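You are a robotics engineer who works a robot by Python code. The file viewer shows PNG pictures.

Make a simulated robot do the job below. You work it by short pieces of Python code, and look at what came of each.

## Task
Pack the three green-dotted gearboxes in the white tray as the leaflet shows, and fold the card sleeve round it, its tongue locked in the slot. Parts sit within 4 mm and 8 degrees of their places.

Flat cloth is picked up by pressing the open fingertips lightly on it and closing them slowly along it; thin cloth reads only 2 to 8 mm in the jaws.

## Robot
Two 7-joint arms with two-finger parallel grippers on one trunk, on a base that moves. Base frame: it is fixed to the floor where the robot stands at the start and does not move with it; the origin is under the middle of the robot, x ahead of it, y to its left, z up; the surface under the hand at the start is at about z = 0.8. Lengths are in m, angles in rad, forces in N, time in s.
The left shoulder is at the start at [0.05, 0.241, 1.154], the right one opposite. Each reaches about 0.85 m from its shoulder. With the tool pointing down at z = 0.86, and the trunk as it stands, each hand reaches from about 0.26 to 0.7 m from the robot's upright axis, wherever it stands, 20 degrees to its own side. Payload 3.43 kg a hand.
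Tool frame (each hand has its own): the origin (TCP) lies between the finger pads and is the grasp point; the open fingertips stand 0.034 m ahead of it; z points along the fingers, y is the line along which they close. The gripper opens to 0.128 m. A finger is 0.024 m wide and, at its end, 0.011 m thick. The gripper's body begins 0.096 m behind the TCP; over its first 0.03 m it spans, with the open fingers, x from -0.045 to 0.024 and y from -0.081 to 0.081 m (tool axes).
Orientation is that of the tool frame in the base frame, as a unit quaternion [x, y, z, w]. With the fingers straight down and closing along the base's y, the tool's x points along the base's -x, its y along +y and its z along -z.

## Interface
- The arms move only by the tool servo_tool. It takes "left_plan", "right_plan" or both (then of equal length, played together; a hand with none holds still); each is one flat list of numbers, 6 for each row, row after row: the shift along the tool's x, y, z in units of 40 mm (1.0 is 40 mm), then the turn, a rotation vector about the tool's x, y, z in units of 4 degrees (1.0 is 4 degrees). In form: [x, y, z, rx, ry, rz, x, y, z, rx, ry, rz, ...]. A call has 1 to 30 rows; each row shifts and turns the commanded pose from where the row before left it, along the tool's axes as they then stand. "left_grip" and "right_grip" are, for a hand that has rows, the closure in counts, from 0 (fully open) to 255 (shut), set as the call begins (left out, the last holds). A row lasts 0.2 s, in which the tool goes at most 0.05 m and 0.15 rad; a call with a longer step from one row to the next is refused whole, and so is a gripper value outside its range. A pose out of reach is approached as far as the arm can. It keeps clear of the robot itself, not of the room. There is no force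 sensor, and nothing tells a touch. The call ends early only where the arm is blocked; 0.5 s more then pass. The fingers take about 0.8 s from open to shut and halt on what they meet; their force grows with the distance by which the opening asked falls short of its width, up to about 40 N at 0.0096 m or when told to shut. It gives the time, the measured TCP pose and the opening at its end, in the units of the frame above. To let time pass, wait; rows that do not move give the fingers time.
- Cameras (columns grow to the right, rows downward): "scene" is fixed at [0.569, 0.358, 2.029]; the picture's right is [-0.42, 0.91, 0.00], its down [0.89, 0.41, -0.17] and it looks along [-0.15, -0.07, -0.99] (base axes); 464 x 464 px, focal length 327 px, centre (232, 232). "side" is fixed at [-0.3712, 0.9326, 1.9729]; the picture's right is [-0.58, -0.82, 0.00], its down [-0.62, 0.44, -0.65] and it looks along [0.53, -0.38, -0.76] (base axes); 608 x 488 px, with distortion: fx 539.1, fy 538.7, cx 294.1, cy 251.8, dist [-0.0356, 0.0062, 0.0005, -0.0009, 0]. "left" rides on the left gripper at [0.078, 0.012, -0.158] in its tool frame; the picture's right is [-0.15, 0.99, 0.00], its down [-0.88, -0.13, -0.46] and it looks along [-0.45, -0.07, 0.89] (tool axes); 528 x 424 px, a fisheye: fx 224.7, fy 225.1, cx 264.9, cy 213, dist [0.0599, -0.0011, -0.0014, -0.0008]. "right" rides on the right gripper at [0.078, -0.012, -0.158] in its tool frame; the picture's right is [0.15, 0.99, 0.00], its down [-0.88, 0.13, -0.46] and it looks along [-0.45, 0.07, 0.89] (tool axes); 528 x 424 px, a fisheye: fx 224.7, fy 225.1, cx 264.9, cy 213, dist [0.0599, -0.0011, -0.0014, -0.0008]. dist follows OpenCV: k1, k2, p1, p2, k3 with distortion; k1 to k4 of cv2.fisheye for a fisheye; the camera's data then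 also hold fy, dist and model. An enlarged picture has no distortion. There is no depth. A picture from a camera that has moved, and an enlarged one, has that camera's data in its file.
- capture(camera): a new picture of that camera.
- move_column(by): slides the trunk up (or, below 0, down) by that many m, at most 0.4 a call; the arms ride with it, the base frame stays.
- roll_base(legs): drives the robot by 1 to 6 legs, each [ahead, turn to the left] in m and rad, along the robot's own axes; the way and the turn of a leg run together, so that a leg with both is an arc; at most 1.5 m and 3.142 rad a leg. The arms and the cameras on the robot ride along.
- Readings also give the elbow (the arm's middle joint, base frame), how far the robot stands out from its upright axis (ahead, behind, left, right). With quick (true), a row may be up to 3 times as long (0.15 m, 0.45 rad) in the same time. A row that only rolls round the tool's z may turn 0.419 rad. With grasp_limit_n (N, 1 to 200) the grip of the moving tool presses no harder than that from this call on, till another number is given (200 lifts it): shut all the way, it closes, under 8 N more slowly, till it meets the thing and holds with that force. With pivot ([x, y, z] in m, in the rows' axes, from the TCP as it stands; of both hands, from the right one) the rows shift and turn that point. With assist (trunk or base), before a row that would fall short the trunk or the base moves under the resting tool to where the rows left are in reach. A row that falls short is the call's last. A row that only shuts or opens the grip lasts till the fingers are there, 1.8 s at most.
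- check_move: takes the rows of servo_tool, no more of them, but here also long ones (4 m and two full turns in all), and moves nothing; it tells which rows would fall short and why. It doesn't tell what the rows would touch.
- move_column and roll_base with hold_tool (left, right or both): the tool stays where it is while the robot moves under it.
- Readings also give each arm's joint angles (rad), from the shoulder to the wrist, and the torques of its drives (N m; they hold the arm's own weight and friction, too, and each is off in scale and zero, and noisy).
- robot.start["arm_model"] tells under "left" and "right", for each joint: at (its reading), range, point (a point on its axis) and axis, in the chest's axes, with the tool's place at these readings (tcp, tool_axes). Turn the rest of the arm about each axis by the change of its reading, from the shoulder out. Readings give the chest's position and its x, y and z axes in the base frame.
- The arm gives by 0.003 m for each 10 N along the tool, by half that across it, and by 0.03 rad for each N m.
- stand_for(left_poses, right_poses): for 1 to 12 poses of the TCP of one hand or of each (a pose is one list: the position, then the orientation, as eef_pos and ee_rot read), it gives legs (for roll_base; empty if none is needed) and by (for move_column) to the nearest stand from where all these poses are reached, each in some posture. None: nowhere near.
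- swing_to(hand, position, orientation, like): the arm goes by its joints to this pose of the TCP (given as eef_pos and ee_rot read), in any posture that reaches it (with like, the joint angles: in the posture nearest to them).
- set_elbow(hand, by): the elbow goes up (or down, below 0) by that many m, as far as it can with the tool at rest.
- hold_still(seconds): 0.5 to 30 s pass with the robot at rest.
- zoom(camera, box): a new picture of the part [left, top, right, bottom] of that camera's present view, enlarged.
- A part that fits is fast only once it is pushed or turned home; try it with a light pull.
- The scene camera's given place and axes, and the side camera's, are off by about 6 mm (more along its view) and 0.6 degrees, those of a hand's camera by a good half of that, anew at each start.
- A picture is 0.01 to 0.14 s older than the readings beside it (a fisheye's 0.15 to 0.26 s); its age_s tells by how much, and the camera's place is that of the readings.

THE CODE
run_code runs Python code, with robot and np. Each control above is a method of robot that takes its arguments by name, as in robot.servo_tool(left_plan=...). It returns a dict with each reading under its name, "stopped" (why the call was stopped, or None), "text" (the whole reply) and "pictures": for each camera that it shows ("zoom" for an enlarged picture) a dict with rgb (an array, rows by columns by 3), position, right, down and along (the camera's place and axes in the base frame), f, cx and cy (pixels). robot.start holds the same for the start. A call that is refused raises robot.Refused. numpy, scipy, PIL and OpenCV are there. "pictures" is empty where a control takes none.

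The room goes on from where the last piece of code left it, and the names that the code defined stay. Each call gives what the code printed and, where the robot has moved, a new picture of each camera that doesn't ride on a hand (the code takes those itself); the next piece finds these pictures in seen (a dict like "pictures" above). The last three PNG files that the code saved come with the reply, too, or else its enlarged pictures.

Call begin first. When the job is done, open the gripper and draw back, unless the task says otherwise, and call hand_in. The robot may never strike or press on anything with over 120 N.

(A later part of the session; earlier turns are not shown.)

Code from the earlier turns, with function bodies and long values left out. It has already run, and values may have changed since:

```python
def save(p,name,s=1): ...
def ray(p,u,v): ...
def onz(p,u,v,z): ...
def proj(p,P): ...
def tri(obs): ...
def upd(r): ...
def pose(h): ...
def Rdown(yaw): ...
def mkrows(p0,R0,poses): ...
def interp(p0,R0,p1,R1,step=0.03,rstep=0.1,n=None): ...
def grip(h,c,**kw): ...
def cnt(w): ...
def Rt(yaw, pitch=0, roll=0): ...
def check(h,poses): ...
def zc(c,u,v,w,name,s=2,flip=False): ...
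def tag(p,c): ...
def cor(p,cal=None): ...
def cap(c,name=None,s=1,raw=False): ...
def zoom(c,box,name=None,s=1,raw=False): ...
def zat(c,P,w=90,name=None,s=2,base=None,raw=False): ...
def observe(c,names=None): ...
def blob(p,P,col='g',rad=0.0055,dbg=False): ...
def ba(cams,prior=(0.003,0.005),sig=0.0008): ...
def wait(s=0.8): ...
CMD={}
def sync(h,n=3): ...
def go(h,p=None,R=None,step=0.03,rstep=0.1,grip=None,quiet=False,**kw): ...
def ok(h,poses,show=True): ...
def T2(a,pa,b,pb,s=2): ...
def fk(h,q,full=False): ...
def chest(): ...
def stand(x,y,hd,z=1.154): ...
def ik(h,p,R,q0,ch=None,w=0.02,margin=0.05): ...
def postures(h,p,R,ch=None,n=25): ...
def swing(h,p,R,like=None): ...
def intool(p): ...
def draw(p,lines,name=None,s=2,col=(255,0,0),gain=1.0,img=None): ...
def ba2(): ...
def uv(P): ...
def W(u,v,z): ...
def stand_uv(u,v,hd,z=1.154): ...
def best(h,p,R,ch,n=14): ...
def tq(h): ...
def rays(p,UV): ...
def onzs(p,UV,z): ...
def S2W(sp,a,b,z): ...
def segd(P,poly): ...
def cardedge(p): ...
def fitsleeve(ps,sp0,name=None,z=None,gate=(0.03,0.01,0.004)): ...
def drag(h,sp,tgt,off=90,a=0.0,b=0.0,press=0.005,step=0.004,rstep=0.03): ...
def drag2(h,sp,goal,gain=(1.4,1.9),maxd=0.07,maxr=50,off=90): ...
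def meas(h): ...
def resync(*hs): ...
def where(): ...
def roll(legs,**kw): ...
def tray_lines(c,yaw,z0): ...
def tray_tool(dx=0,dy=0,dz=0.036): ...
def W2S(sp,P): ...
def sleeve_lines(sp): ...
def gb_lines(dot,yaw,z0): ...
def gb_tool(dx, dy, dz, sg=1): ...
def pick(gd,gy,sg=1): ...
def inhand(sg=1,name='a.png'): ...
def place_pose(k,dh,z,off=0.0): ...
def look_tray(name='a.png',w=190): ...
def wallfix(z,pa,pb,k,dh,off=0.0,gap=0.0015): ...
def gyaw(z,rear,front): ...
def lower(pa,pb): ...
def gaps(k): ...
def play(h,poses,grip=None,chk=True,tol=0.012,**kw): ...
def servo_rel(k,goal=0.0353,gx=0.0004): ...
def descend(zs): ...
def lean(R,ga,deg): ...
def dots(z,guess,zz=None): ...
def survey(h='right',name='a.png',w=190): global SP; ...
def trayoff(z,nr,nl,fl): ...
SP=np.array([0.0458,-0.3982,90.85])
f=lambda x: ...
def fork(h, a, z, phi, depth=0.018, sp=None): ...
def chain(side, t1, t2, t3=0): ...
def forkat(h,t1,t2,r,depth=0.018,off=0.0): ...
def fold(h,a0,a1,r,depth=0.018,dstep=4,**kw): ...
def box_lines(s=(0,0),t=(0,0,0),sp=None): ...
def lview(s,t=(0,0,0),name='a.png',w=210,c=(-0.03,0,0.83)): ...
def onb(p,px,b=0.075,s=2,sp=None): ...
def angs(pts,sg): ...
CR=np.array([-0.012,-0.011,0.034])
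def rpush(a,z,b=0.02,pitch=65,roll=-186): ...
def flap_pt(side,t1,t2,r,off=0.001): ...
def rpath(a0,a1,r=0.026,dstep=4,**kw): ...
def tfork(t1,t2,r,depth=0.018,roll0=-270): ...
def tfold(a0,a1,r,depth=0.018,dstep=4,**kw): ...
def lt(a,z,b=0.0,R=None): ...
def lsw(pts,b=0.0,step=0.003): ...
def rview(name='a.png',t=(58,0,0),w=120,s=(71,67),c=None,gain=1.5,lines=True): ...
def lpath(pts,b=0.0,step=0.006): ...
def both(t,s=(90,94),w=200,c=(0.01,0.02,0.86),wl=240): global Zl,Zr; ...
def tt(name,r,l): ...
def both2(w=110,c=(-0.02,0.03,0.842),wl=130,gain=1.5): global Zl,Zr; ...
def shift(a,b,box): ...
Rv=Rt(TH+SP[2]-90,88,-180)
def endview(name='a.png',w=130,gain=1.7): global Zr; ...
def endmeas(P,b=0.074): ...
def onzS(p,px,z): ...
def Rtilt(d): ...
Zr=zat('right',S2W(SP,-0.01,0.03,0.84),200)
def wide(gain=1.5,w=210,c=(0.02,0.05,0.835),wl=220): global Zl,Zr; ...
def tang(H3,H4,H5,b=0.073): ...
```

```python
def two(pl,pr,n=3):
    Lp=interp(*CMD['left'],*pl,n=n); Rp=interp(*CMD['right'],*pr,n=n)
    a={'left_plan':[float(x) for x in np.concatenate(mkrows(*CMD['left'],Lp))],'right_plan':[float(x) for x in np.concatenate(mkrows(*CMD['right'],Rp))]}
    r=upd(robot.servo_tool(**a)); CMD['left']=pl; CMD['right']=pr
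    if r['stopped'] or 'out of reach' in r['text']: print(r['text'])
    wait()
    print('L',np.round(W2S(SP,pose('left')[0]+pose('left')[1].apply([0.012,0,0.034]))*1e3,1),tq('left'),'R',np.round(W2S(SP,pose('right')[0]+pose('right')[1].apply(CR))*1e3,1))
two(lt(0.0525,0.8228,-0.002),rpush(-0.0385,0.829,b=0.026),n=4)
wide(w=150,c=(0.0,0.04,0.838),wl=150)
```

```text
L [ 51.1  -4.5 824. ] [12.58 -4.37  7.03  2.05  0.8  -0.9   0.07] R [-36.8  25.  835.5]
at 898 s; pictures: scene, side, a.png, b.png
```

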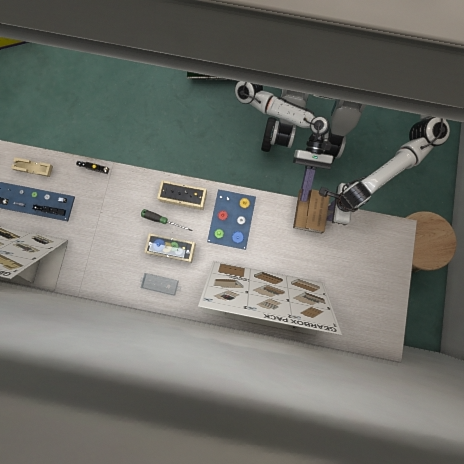

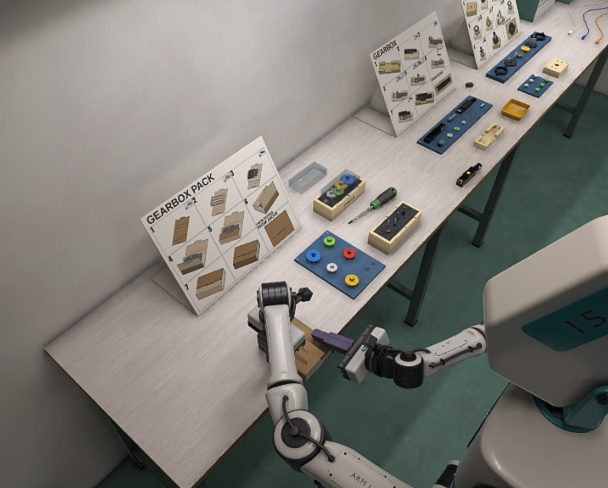

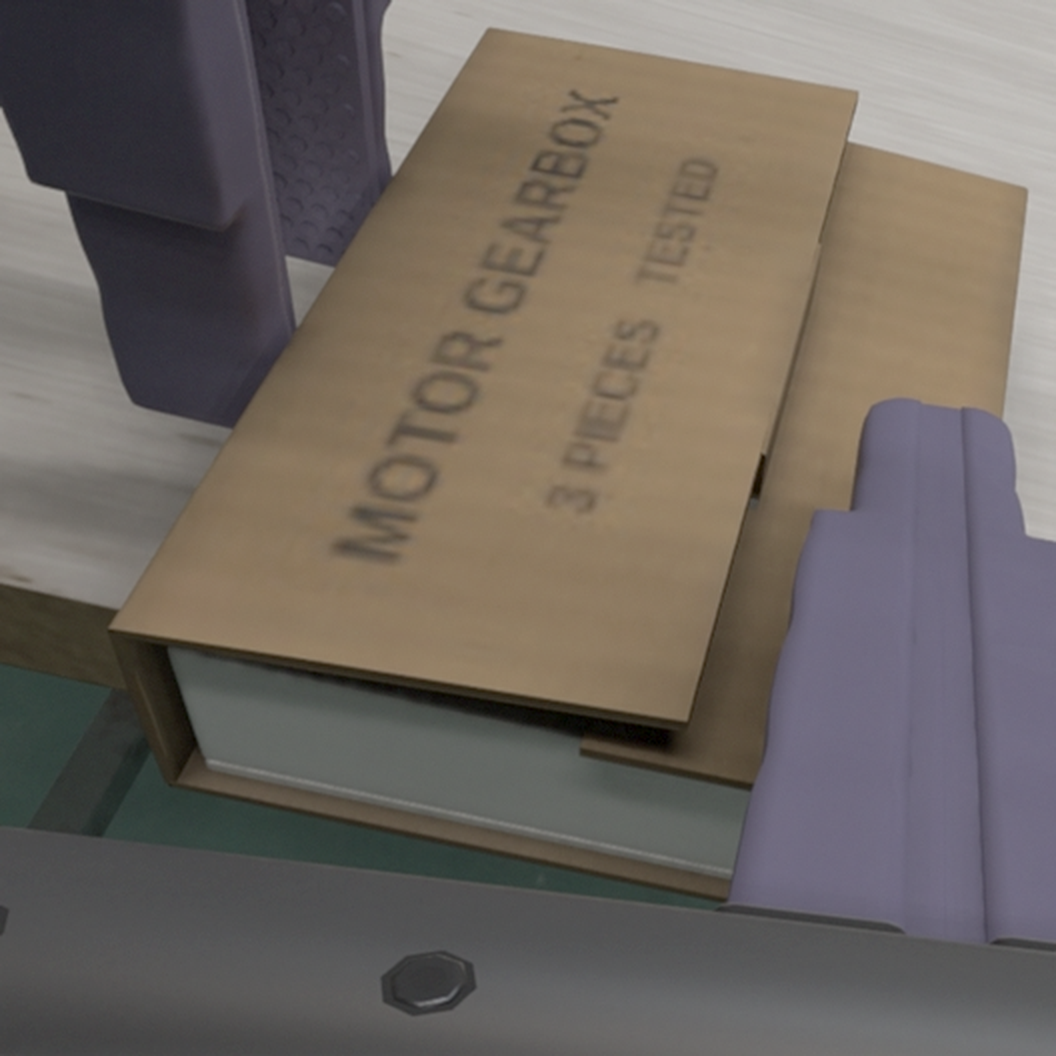

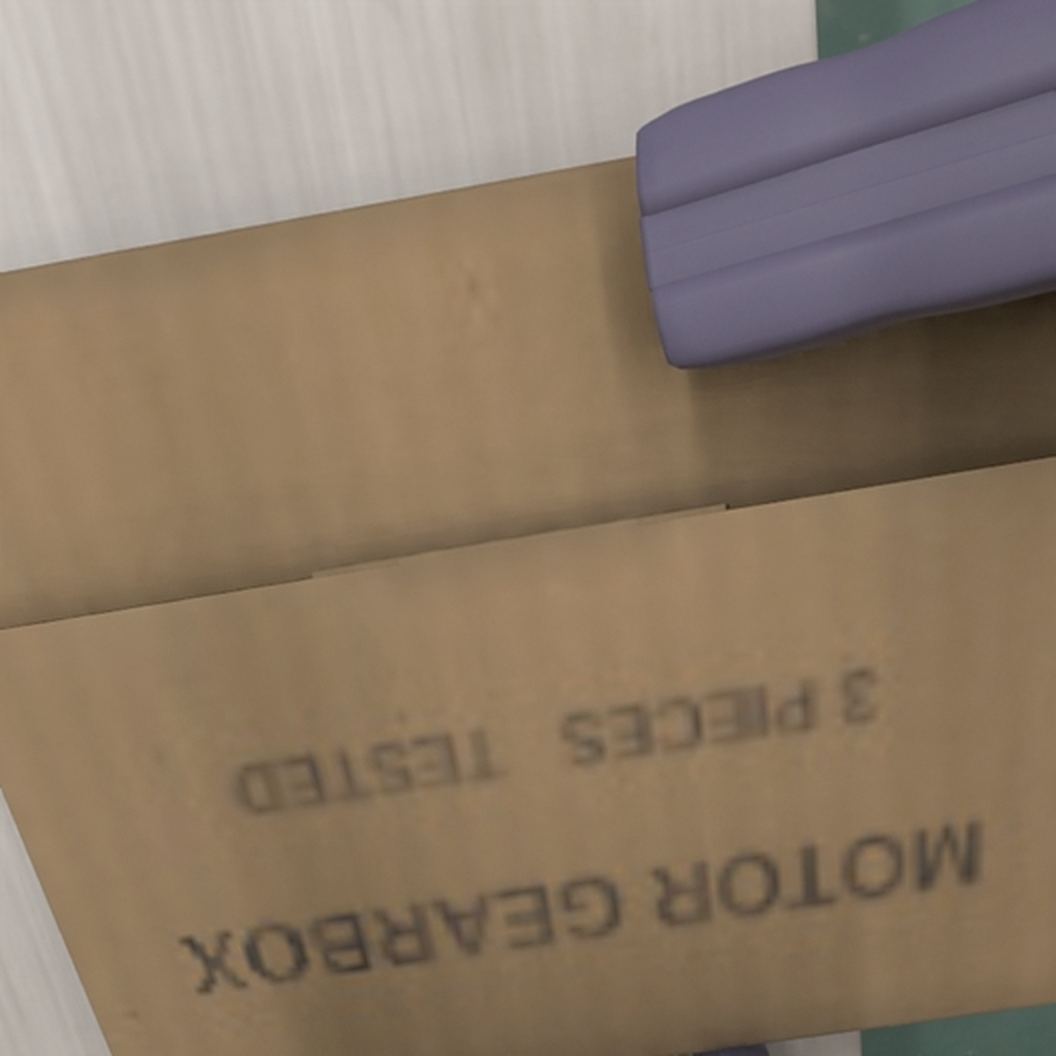

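```python
two(lt(0.0535,0.8228,-0.002),rpush(-0.0385,0.834,b=0.026),n=3)
go('right',*rpush(-0.0385,0.848,b=0.026),step=0.002); wait()
print(tq('left'))
wide(w=150,c=(0.0,0.04,0.838),wl=150)
```

```text
L [ 51.3  -4.3 823.5] [12.46 -1.32  6.15  1.93  0.42 -0.25 -0.02] R [-37.2  26.9 835.8]
right at [0.1452 0.4685 0.8729] err mm [-1.7 -0.7 -1.3] rot deg [ 0.02 -0.01  0.1 ] w 0.0001
[12.62 -1.23  6.36  1.59  0.15 -0.2   0.01]
at 902 s; pictures: scene, side, a.png, b.png
```

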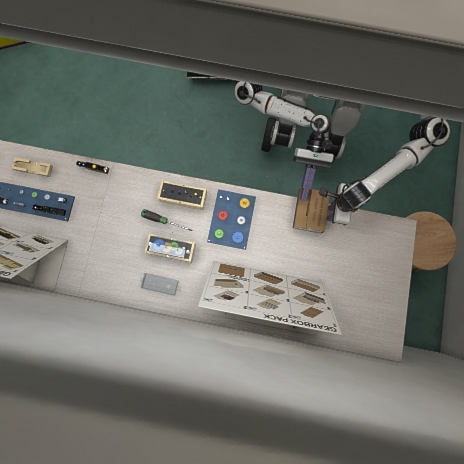

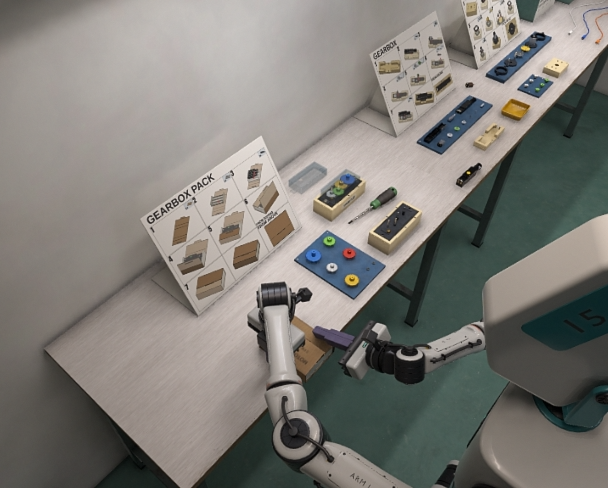

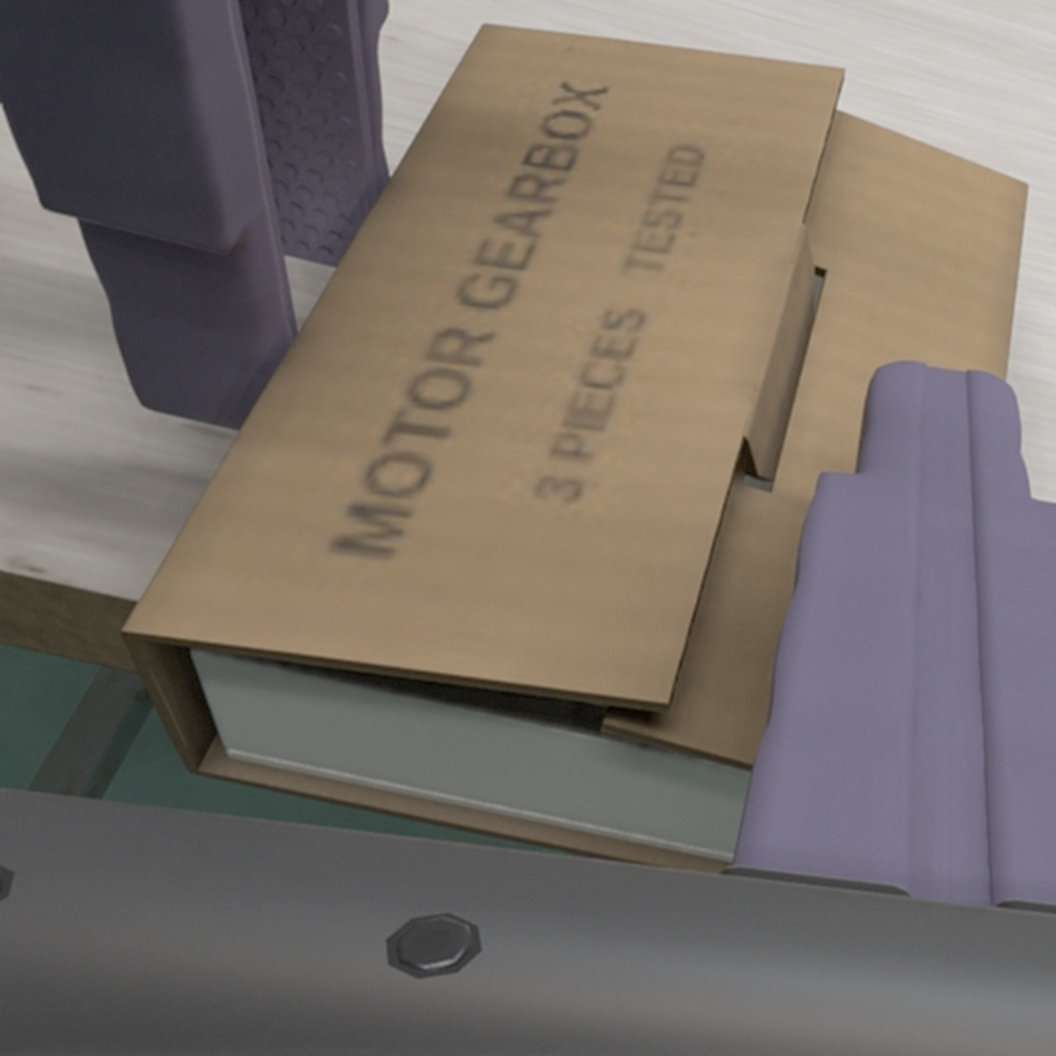

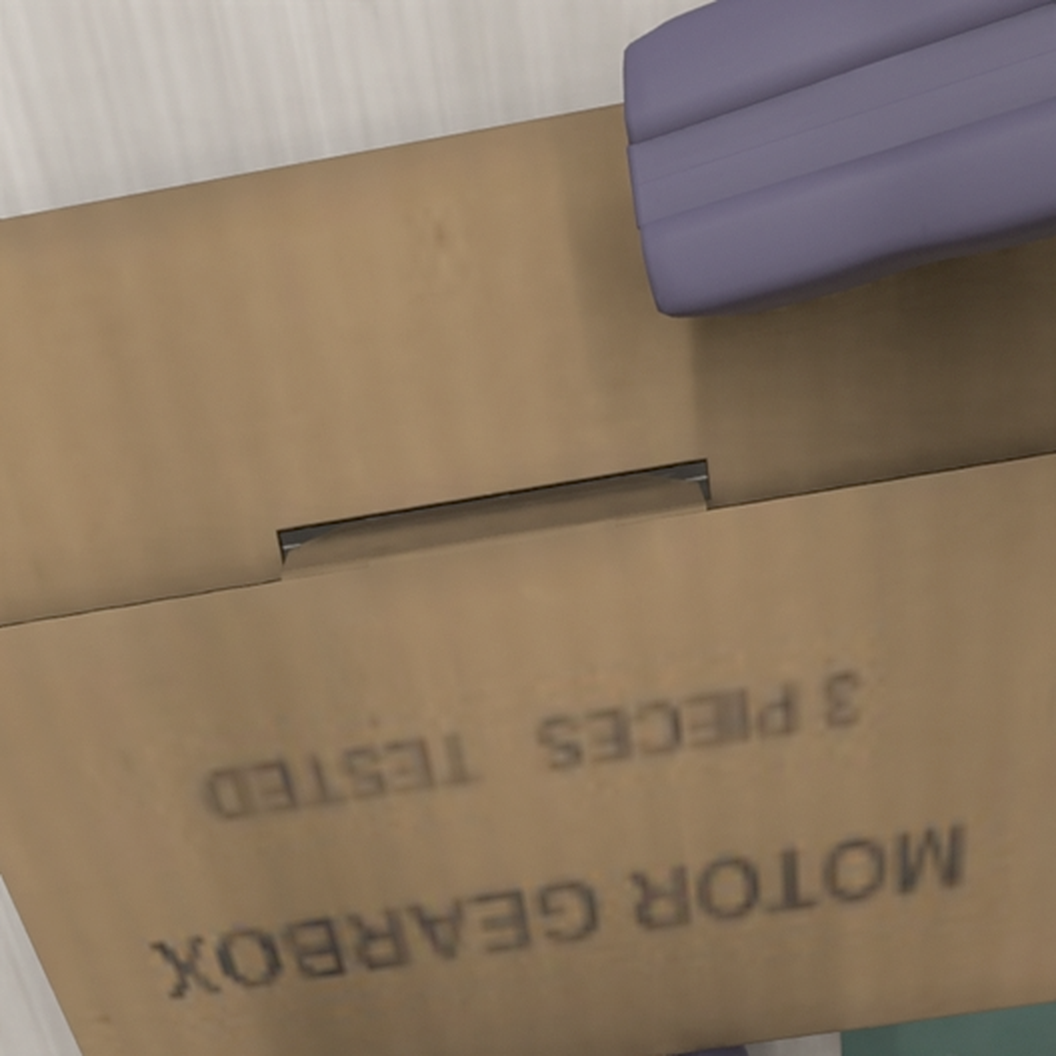

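```python
go('right',*rpush(-0.0385,0.866,b=0.02),step=0.008)
go('right',*rpush(0.0,0.866,b=0.012),step=0.012)
go('right',*rpush(0.0,0.852,b=0.012),step=0.004)
go('right',*rpush(-0.001,0.841,b=0.012),step=0.002); wait()
print(W2S(SP,pose('right')[0]+pose('right')[1].apply(CR)),tq('right'),tq('left'))
wide(w=190,c=(0.0,0.04,0.838),wl=190)
```

```text
right at [0.1519 0.4705 0.8885] err mm [-0.8 -0.2 -3.7] rot deg [-0.09  0.07  0.05] w 0.0001
right at [0.1492 0.5104 0.8886] err mm [-1.7  0.4 -3.6] rot deg [-0.18  0.05 -0.02] w 0.0001
right at [0.15   0.5099 0.877 ] err mm [-0.9 -0.1 -1.2] rot deg [-0.09  0.07  0.05] w 0.0001
right at [0.1509 0.508  0.8652] err mm [-0.3 -1.  -2. ] rot deg [-0.02 -0.19 -0.2 ] w 0.0001
[-0.0017  0.0125  0.839 ] [ 8.16 -3.67  4.16  2.92 -0.14  0.16  0.06] [12.92 -0.45  6.27  1.41  0.1  -0.03  0.  ]
at 908 s; pictures: scene, side, a.png, b.png
```

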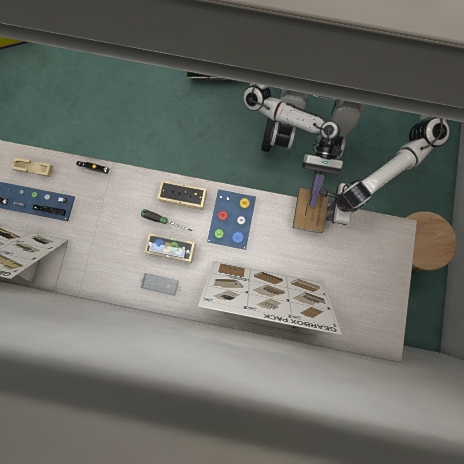

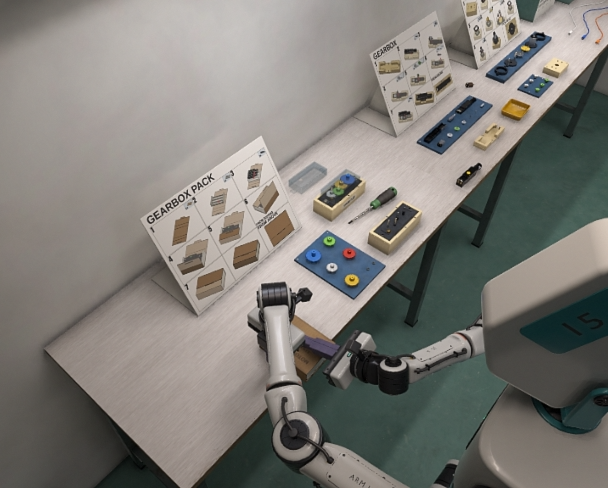

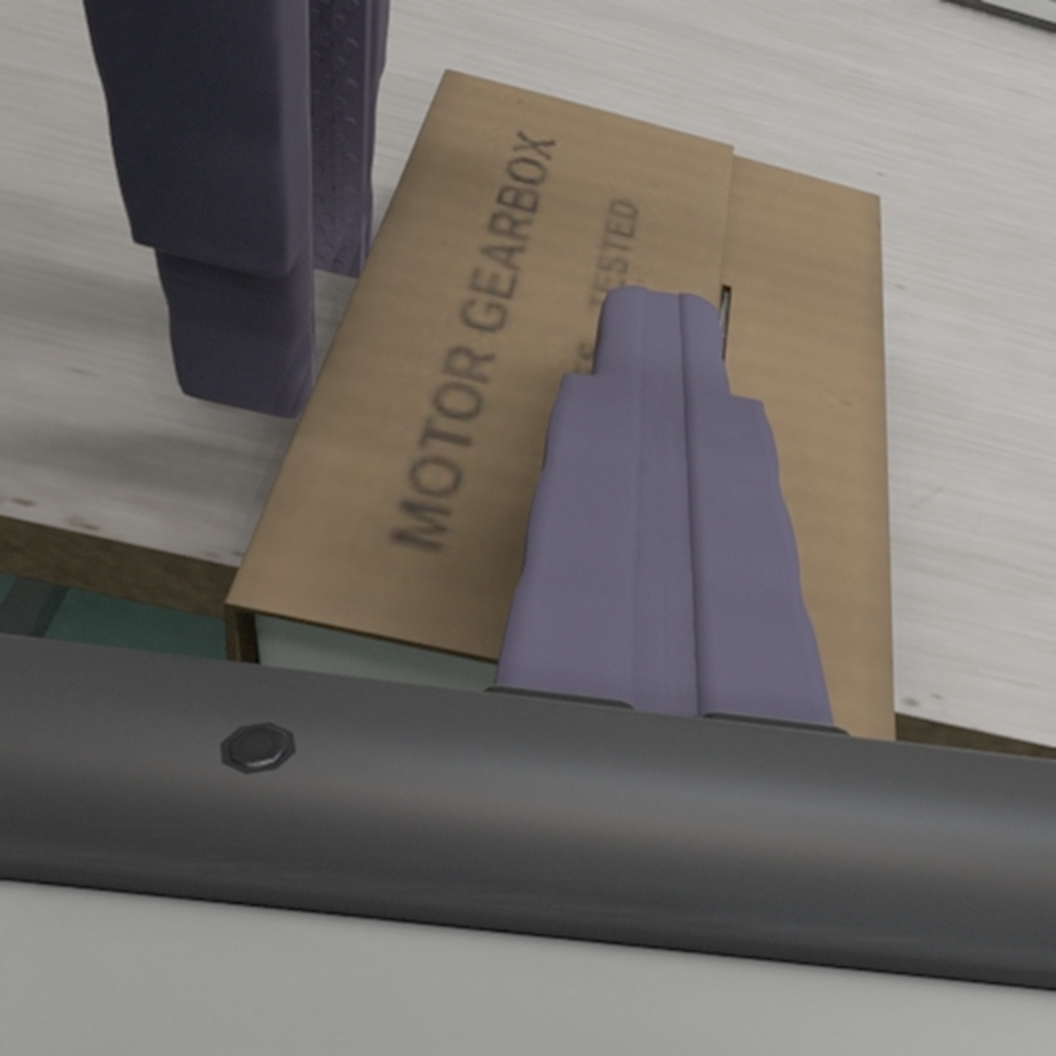

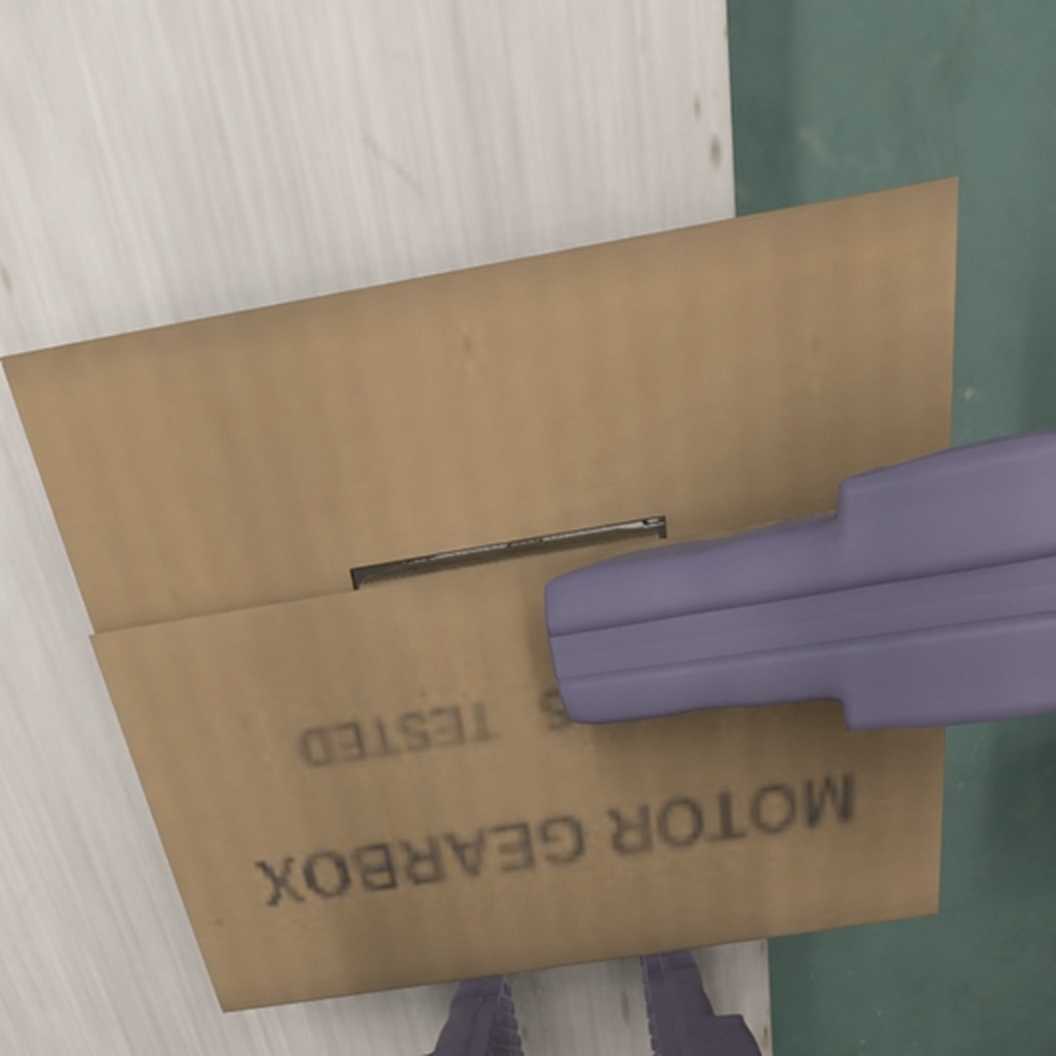

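```python
go('right',*rpush(-0.001,0.829,b=0.012),step=0.002); wait(0.5)
print(W2S(SP,pose('right')[0]+pose('right')[1].apply(CR)),tq('right'))
lpath([(0.062,0.823),(0.062,0.88)],b=-0.002,step=0.012)
wait(12)
Zl=zat('left',S2W(SP,-0.01,0,0.838),170); draw(Zl,[],'c.png',gain=1.3)
go('right',*rpush(-0.001,0.848,b=0.012),step=0.002)
go('right',*rpush(-0.005,0.87,b=0.11),step=0.02)
go('right',S2W(SP,-0.015,0.150,0.86),Rv,step=0.02)
grip('right',0)
go('right',S2W(SP,-0.015,0.145,0.805),Rv,step=0.02); wait()
endview()
Zl=zat('left',S2W(SP,-0.01,0,0.838),170); draw(Zl,[],'b.png',gain=1.3)
```

```text
right at [0.1502 0.5076 0.8631] err mm [-1.  -1.4  7.9] rot deg [ 0.33 -1.49 -0.17] w 0.0001
[-0.002   0.0126  0.8376] [ 1.03 -2.44  0.81 -0.89  3.03 -0.26  0.09]
cmd [ 62. 880.] edge [ 60.6  -2.1 878.8] [12.77 -0.05  6.73  1.11  0.1  -0.07 -0.02]
right at [0.1491 0.5094 0.8716] err mm [-2.1  0.4 -2.6] rot deg [-0.07 -0.03  0.04] w 0.0001
right at [0.0569 0.4797 0.8921] err mm [-0.3 -1.  -4.1] rot deg [-0.07 -0.03  0.04] w 0.0001
right at [0.042  0.4749 0.8568] err mm [-1.1 -1.9 -3.2] rot deg [-0.11 -0.3   0.31] w 0.0001
right width 0.1277
right at [0.0461 0.4767 0.8032] err mm [-1.8 -1.3 -1.8] rot deg [-0.2  -0.31  0.07] w 0.1277
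at 933 s; pictures: scene, side, c.png, a.png, b.png
```

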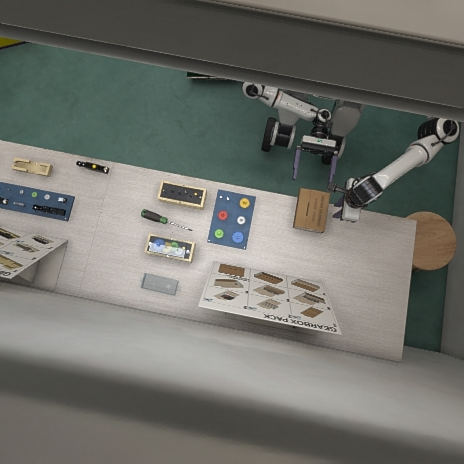

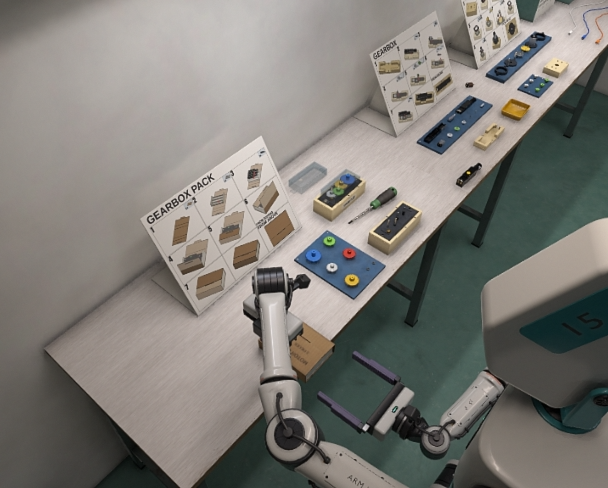

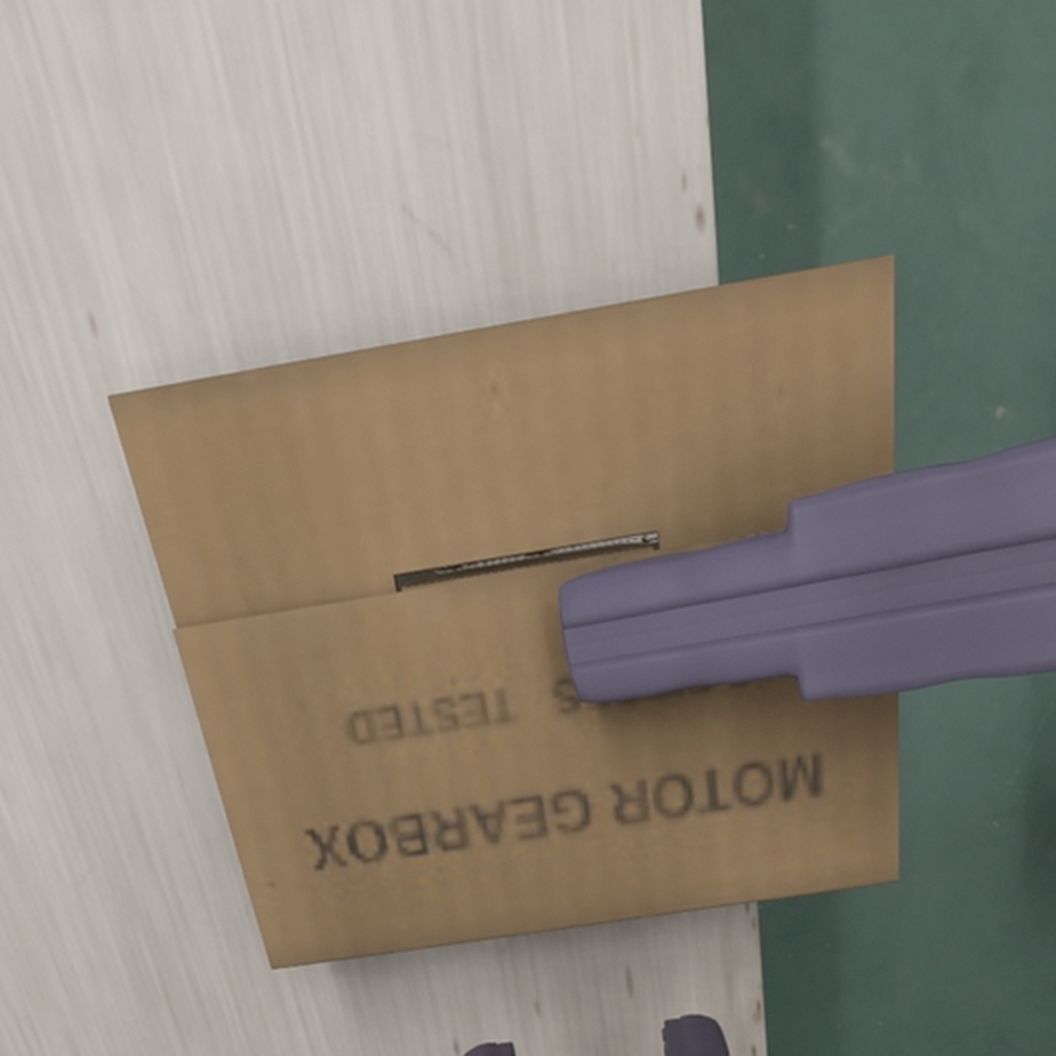

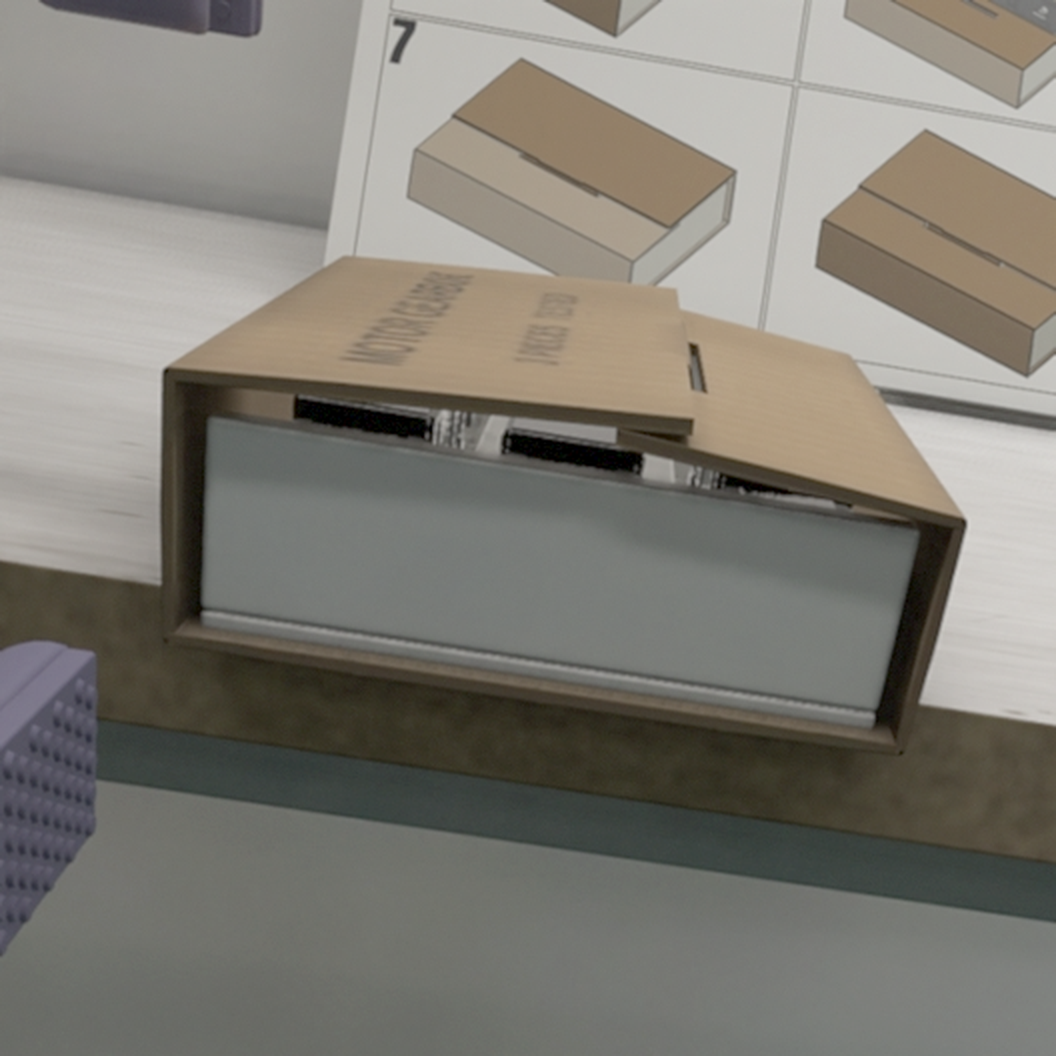

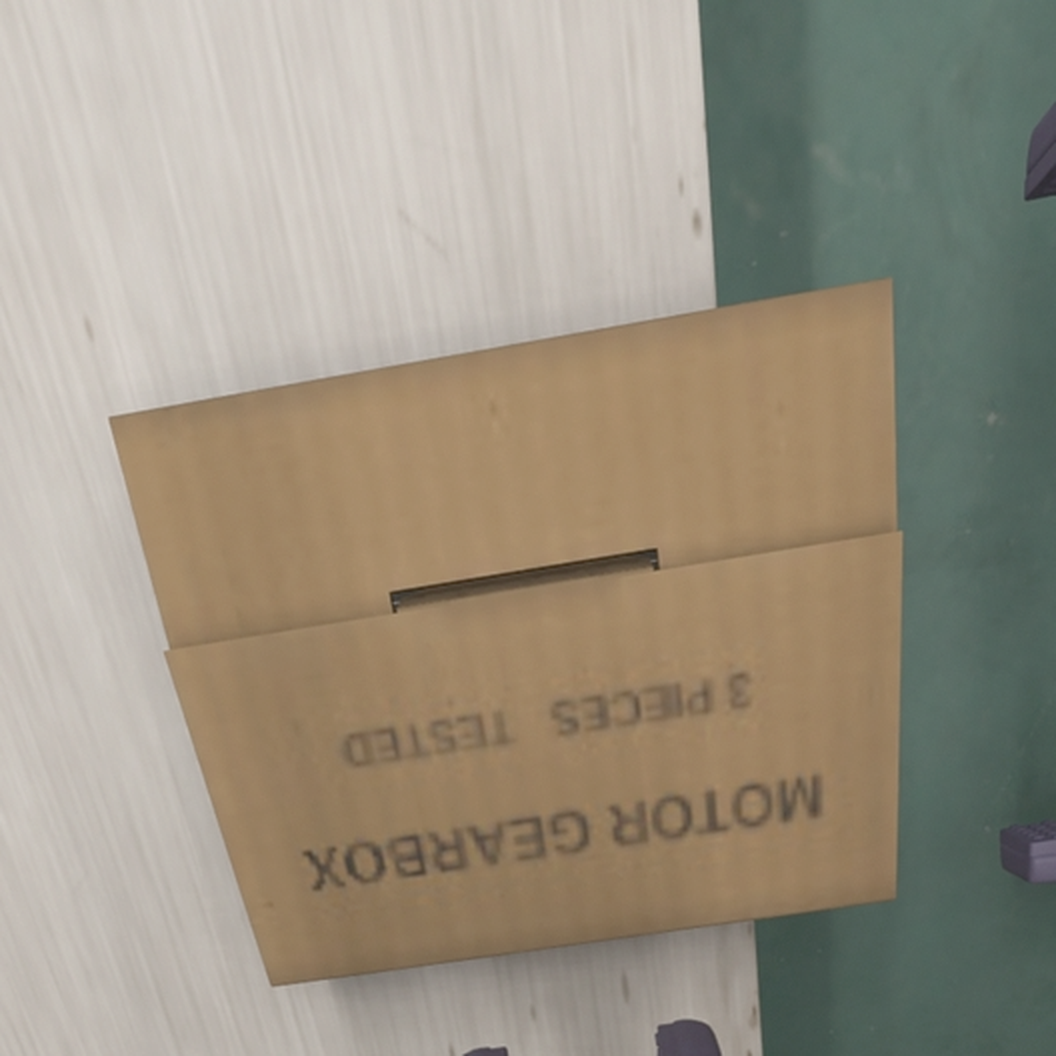

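```python
endmeas([('H3',(171,636)),('H4',(171,376)),('H5',(692,428)),('H2',(959,524)),('H1',(898,747)),('Send',(617,437)),('trayTL',(207,417)),('trayBL',(202,625)),('trayTR',(918,530)),('trayBR',(874,725))],b=0.073)
angs([onb(Zr,p,0.073) for p in [(171,636),(171,376),(692,428)]],1); angs([onb(Zr,p,0.073) for p in [(898,747),(959,524),(617,437)]],-1)
for n,px,z in [('H2n',(892,279),.8358),('H2f',(109,417),.8358),('H4n',(895,898),.8388),('H4f',(271,986),.8388),('H5n',(902,531),.8425),('H5f',(164,651),.8425)]: print(n,np.round(onzS(Zl,px,z)*1e3,1))
Z0=Zr
wait(10)
z=zat('right',S2W(SP,-0.022,0.05,0.838),45); draw(z,[],'a.png',gain=2.0)
z=zat('left',S2W(SP,-0.022,0.0,0.838),70); draw(z,[],'b.png',gain=1.8)
endview('c.png')
```

```text
H3 [ 48.4 801.6]; H4 [ 49.2 838. ]; H5 [-21.6 842.3]; H2 [-61.  835.2]; H1 [-60.4 801.4]; Send [-11.6 839.5]; trayTL [ 44.9 832.7]; trayBL [ 44.6 802.9]; trayTR [-56.1 832.9]; trayBR [-56.7 803.2]; 
pts [[48.4, 801.6], [49.2, 838.0], [-21.6, 842.3]] len [36.4 71. ] angles [88.6 87.9]
pts [[-60.4, 801.4], [-61.0, 835.2], [-11.6, 839.5]] len [33.8 49.5] angles [89.  86.1]
H2n [-60.8  73.  835.8]
H2f [-61.5 -77.  835.8]
H4n [ 51.5  72.3 838.8]
H4f [ 51.1 -77.4 838.8]
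H5n [-20.6  72.9 842.5]
H5f [-21.1 -77.5 842.5]
at 943 s; pictures: scene, side, a.png, b.png, c.png
```

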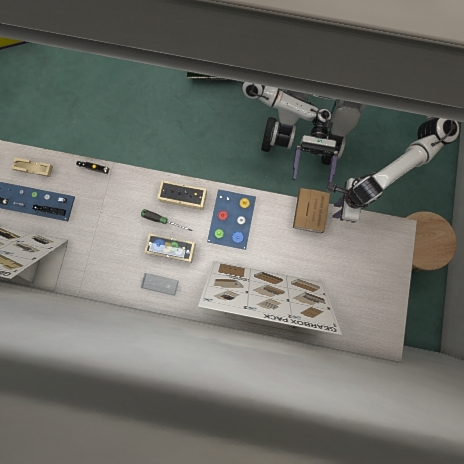

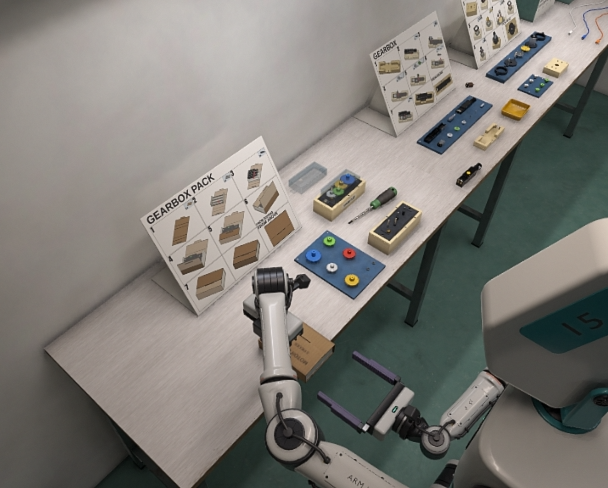

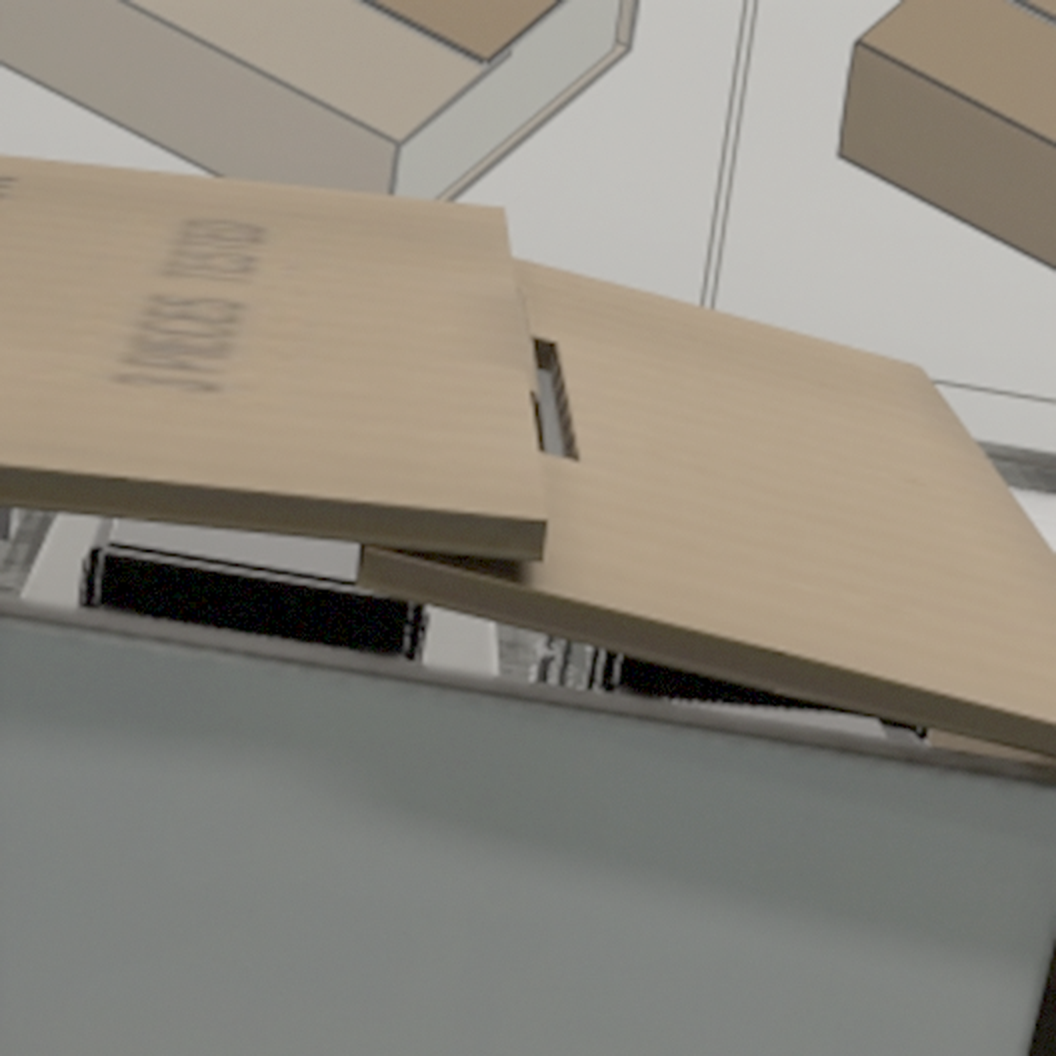

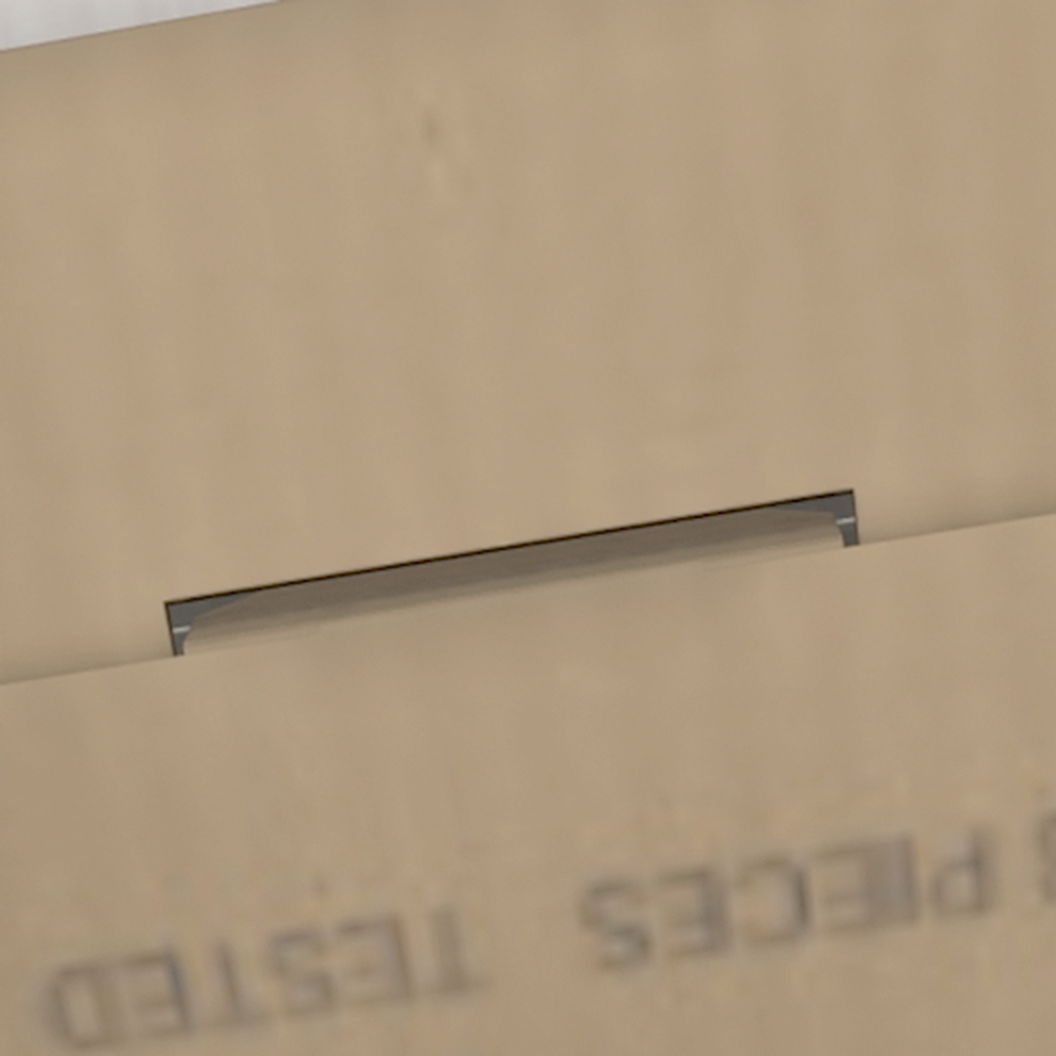

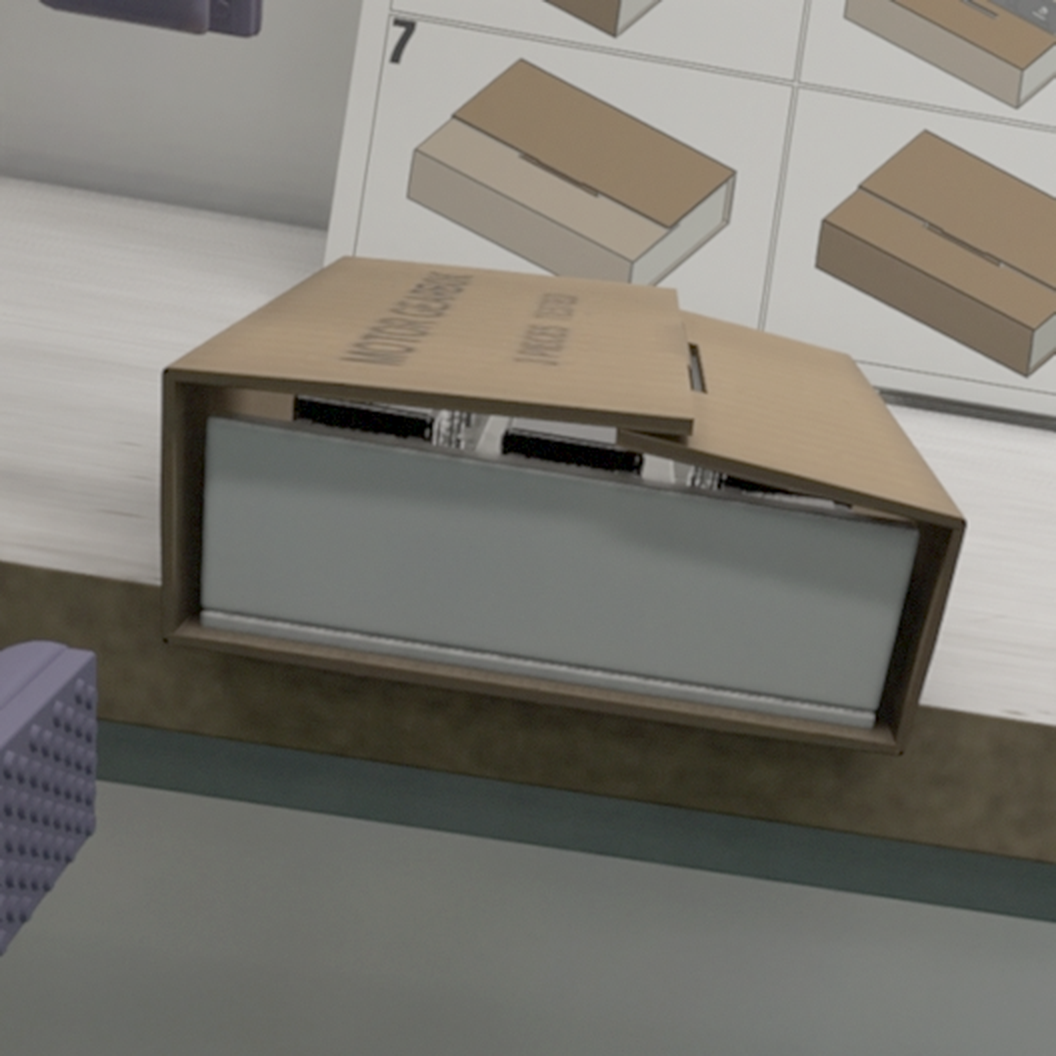

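```python
ZZ=[]
for i,zz in enumerate((0.785,0.768,0.755)):
    go('right',S2W(SP,-0.034,0.135,zz),Rv,step=0.01); wait()
    z=zat('right',S2W(SP,-0.023,0.03,0.833),40); ZZ.append(z)
    a0=-0.0216
    draw(z,[[S2W(SP,a0,0.024,0.8423),S2W(SP,a0,0.024,0.8263)]],'abc'[i]+'.png',gain=2.2)
```

```text
right at [0.0616 0.4611 0.7815] err mm [-0.7 -1.  -3.5] rot deg [-0.12 -0.3   0.14] w 0.1277
right at [0.0619 0.4608 0.7656] err mm [-0.4 -1.3 -2.4] rot deg [-0.12 -0.3  -0.02] w 0.1277
right at [0.0616 0.4598 0.7534] err mm [-0.7 -2.3 -1.6] rot deg [-0.03 -0.29  0.22] w 0.1277
at 948 s; pictures: scene, side, a.png, b.png, c.png
```

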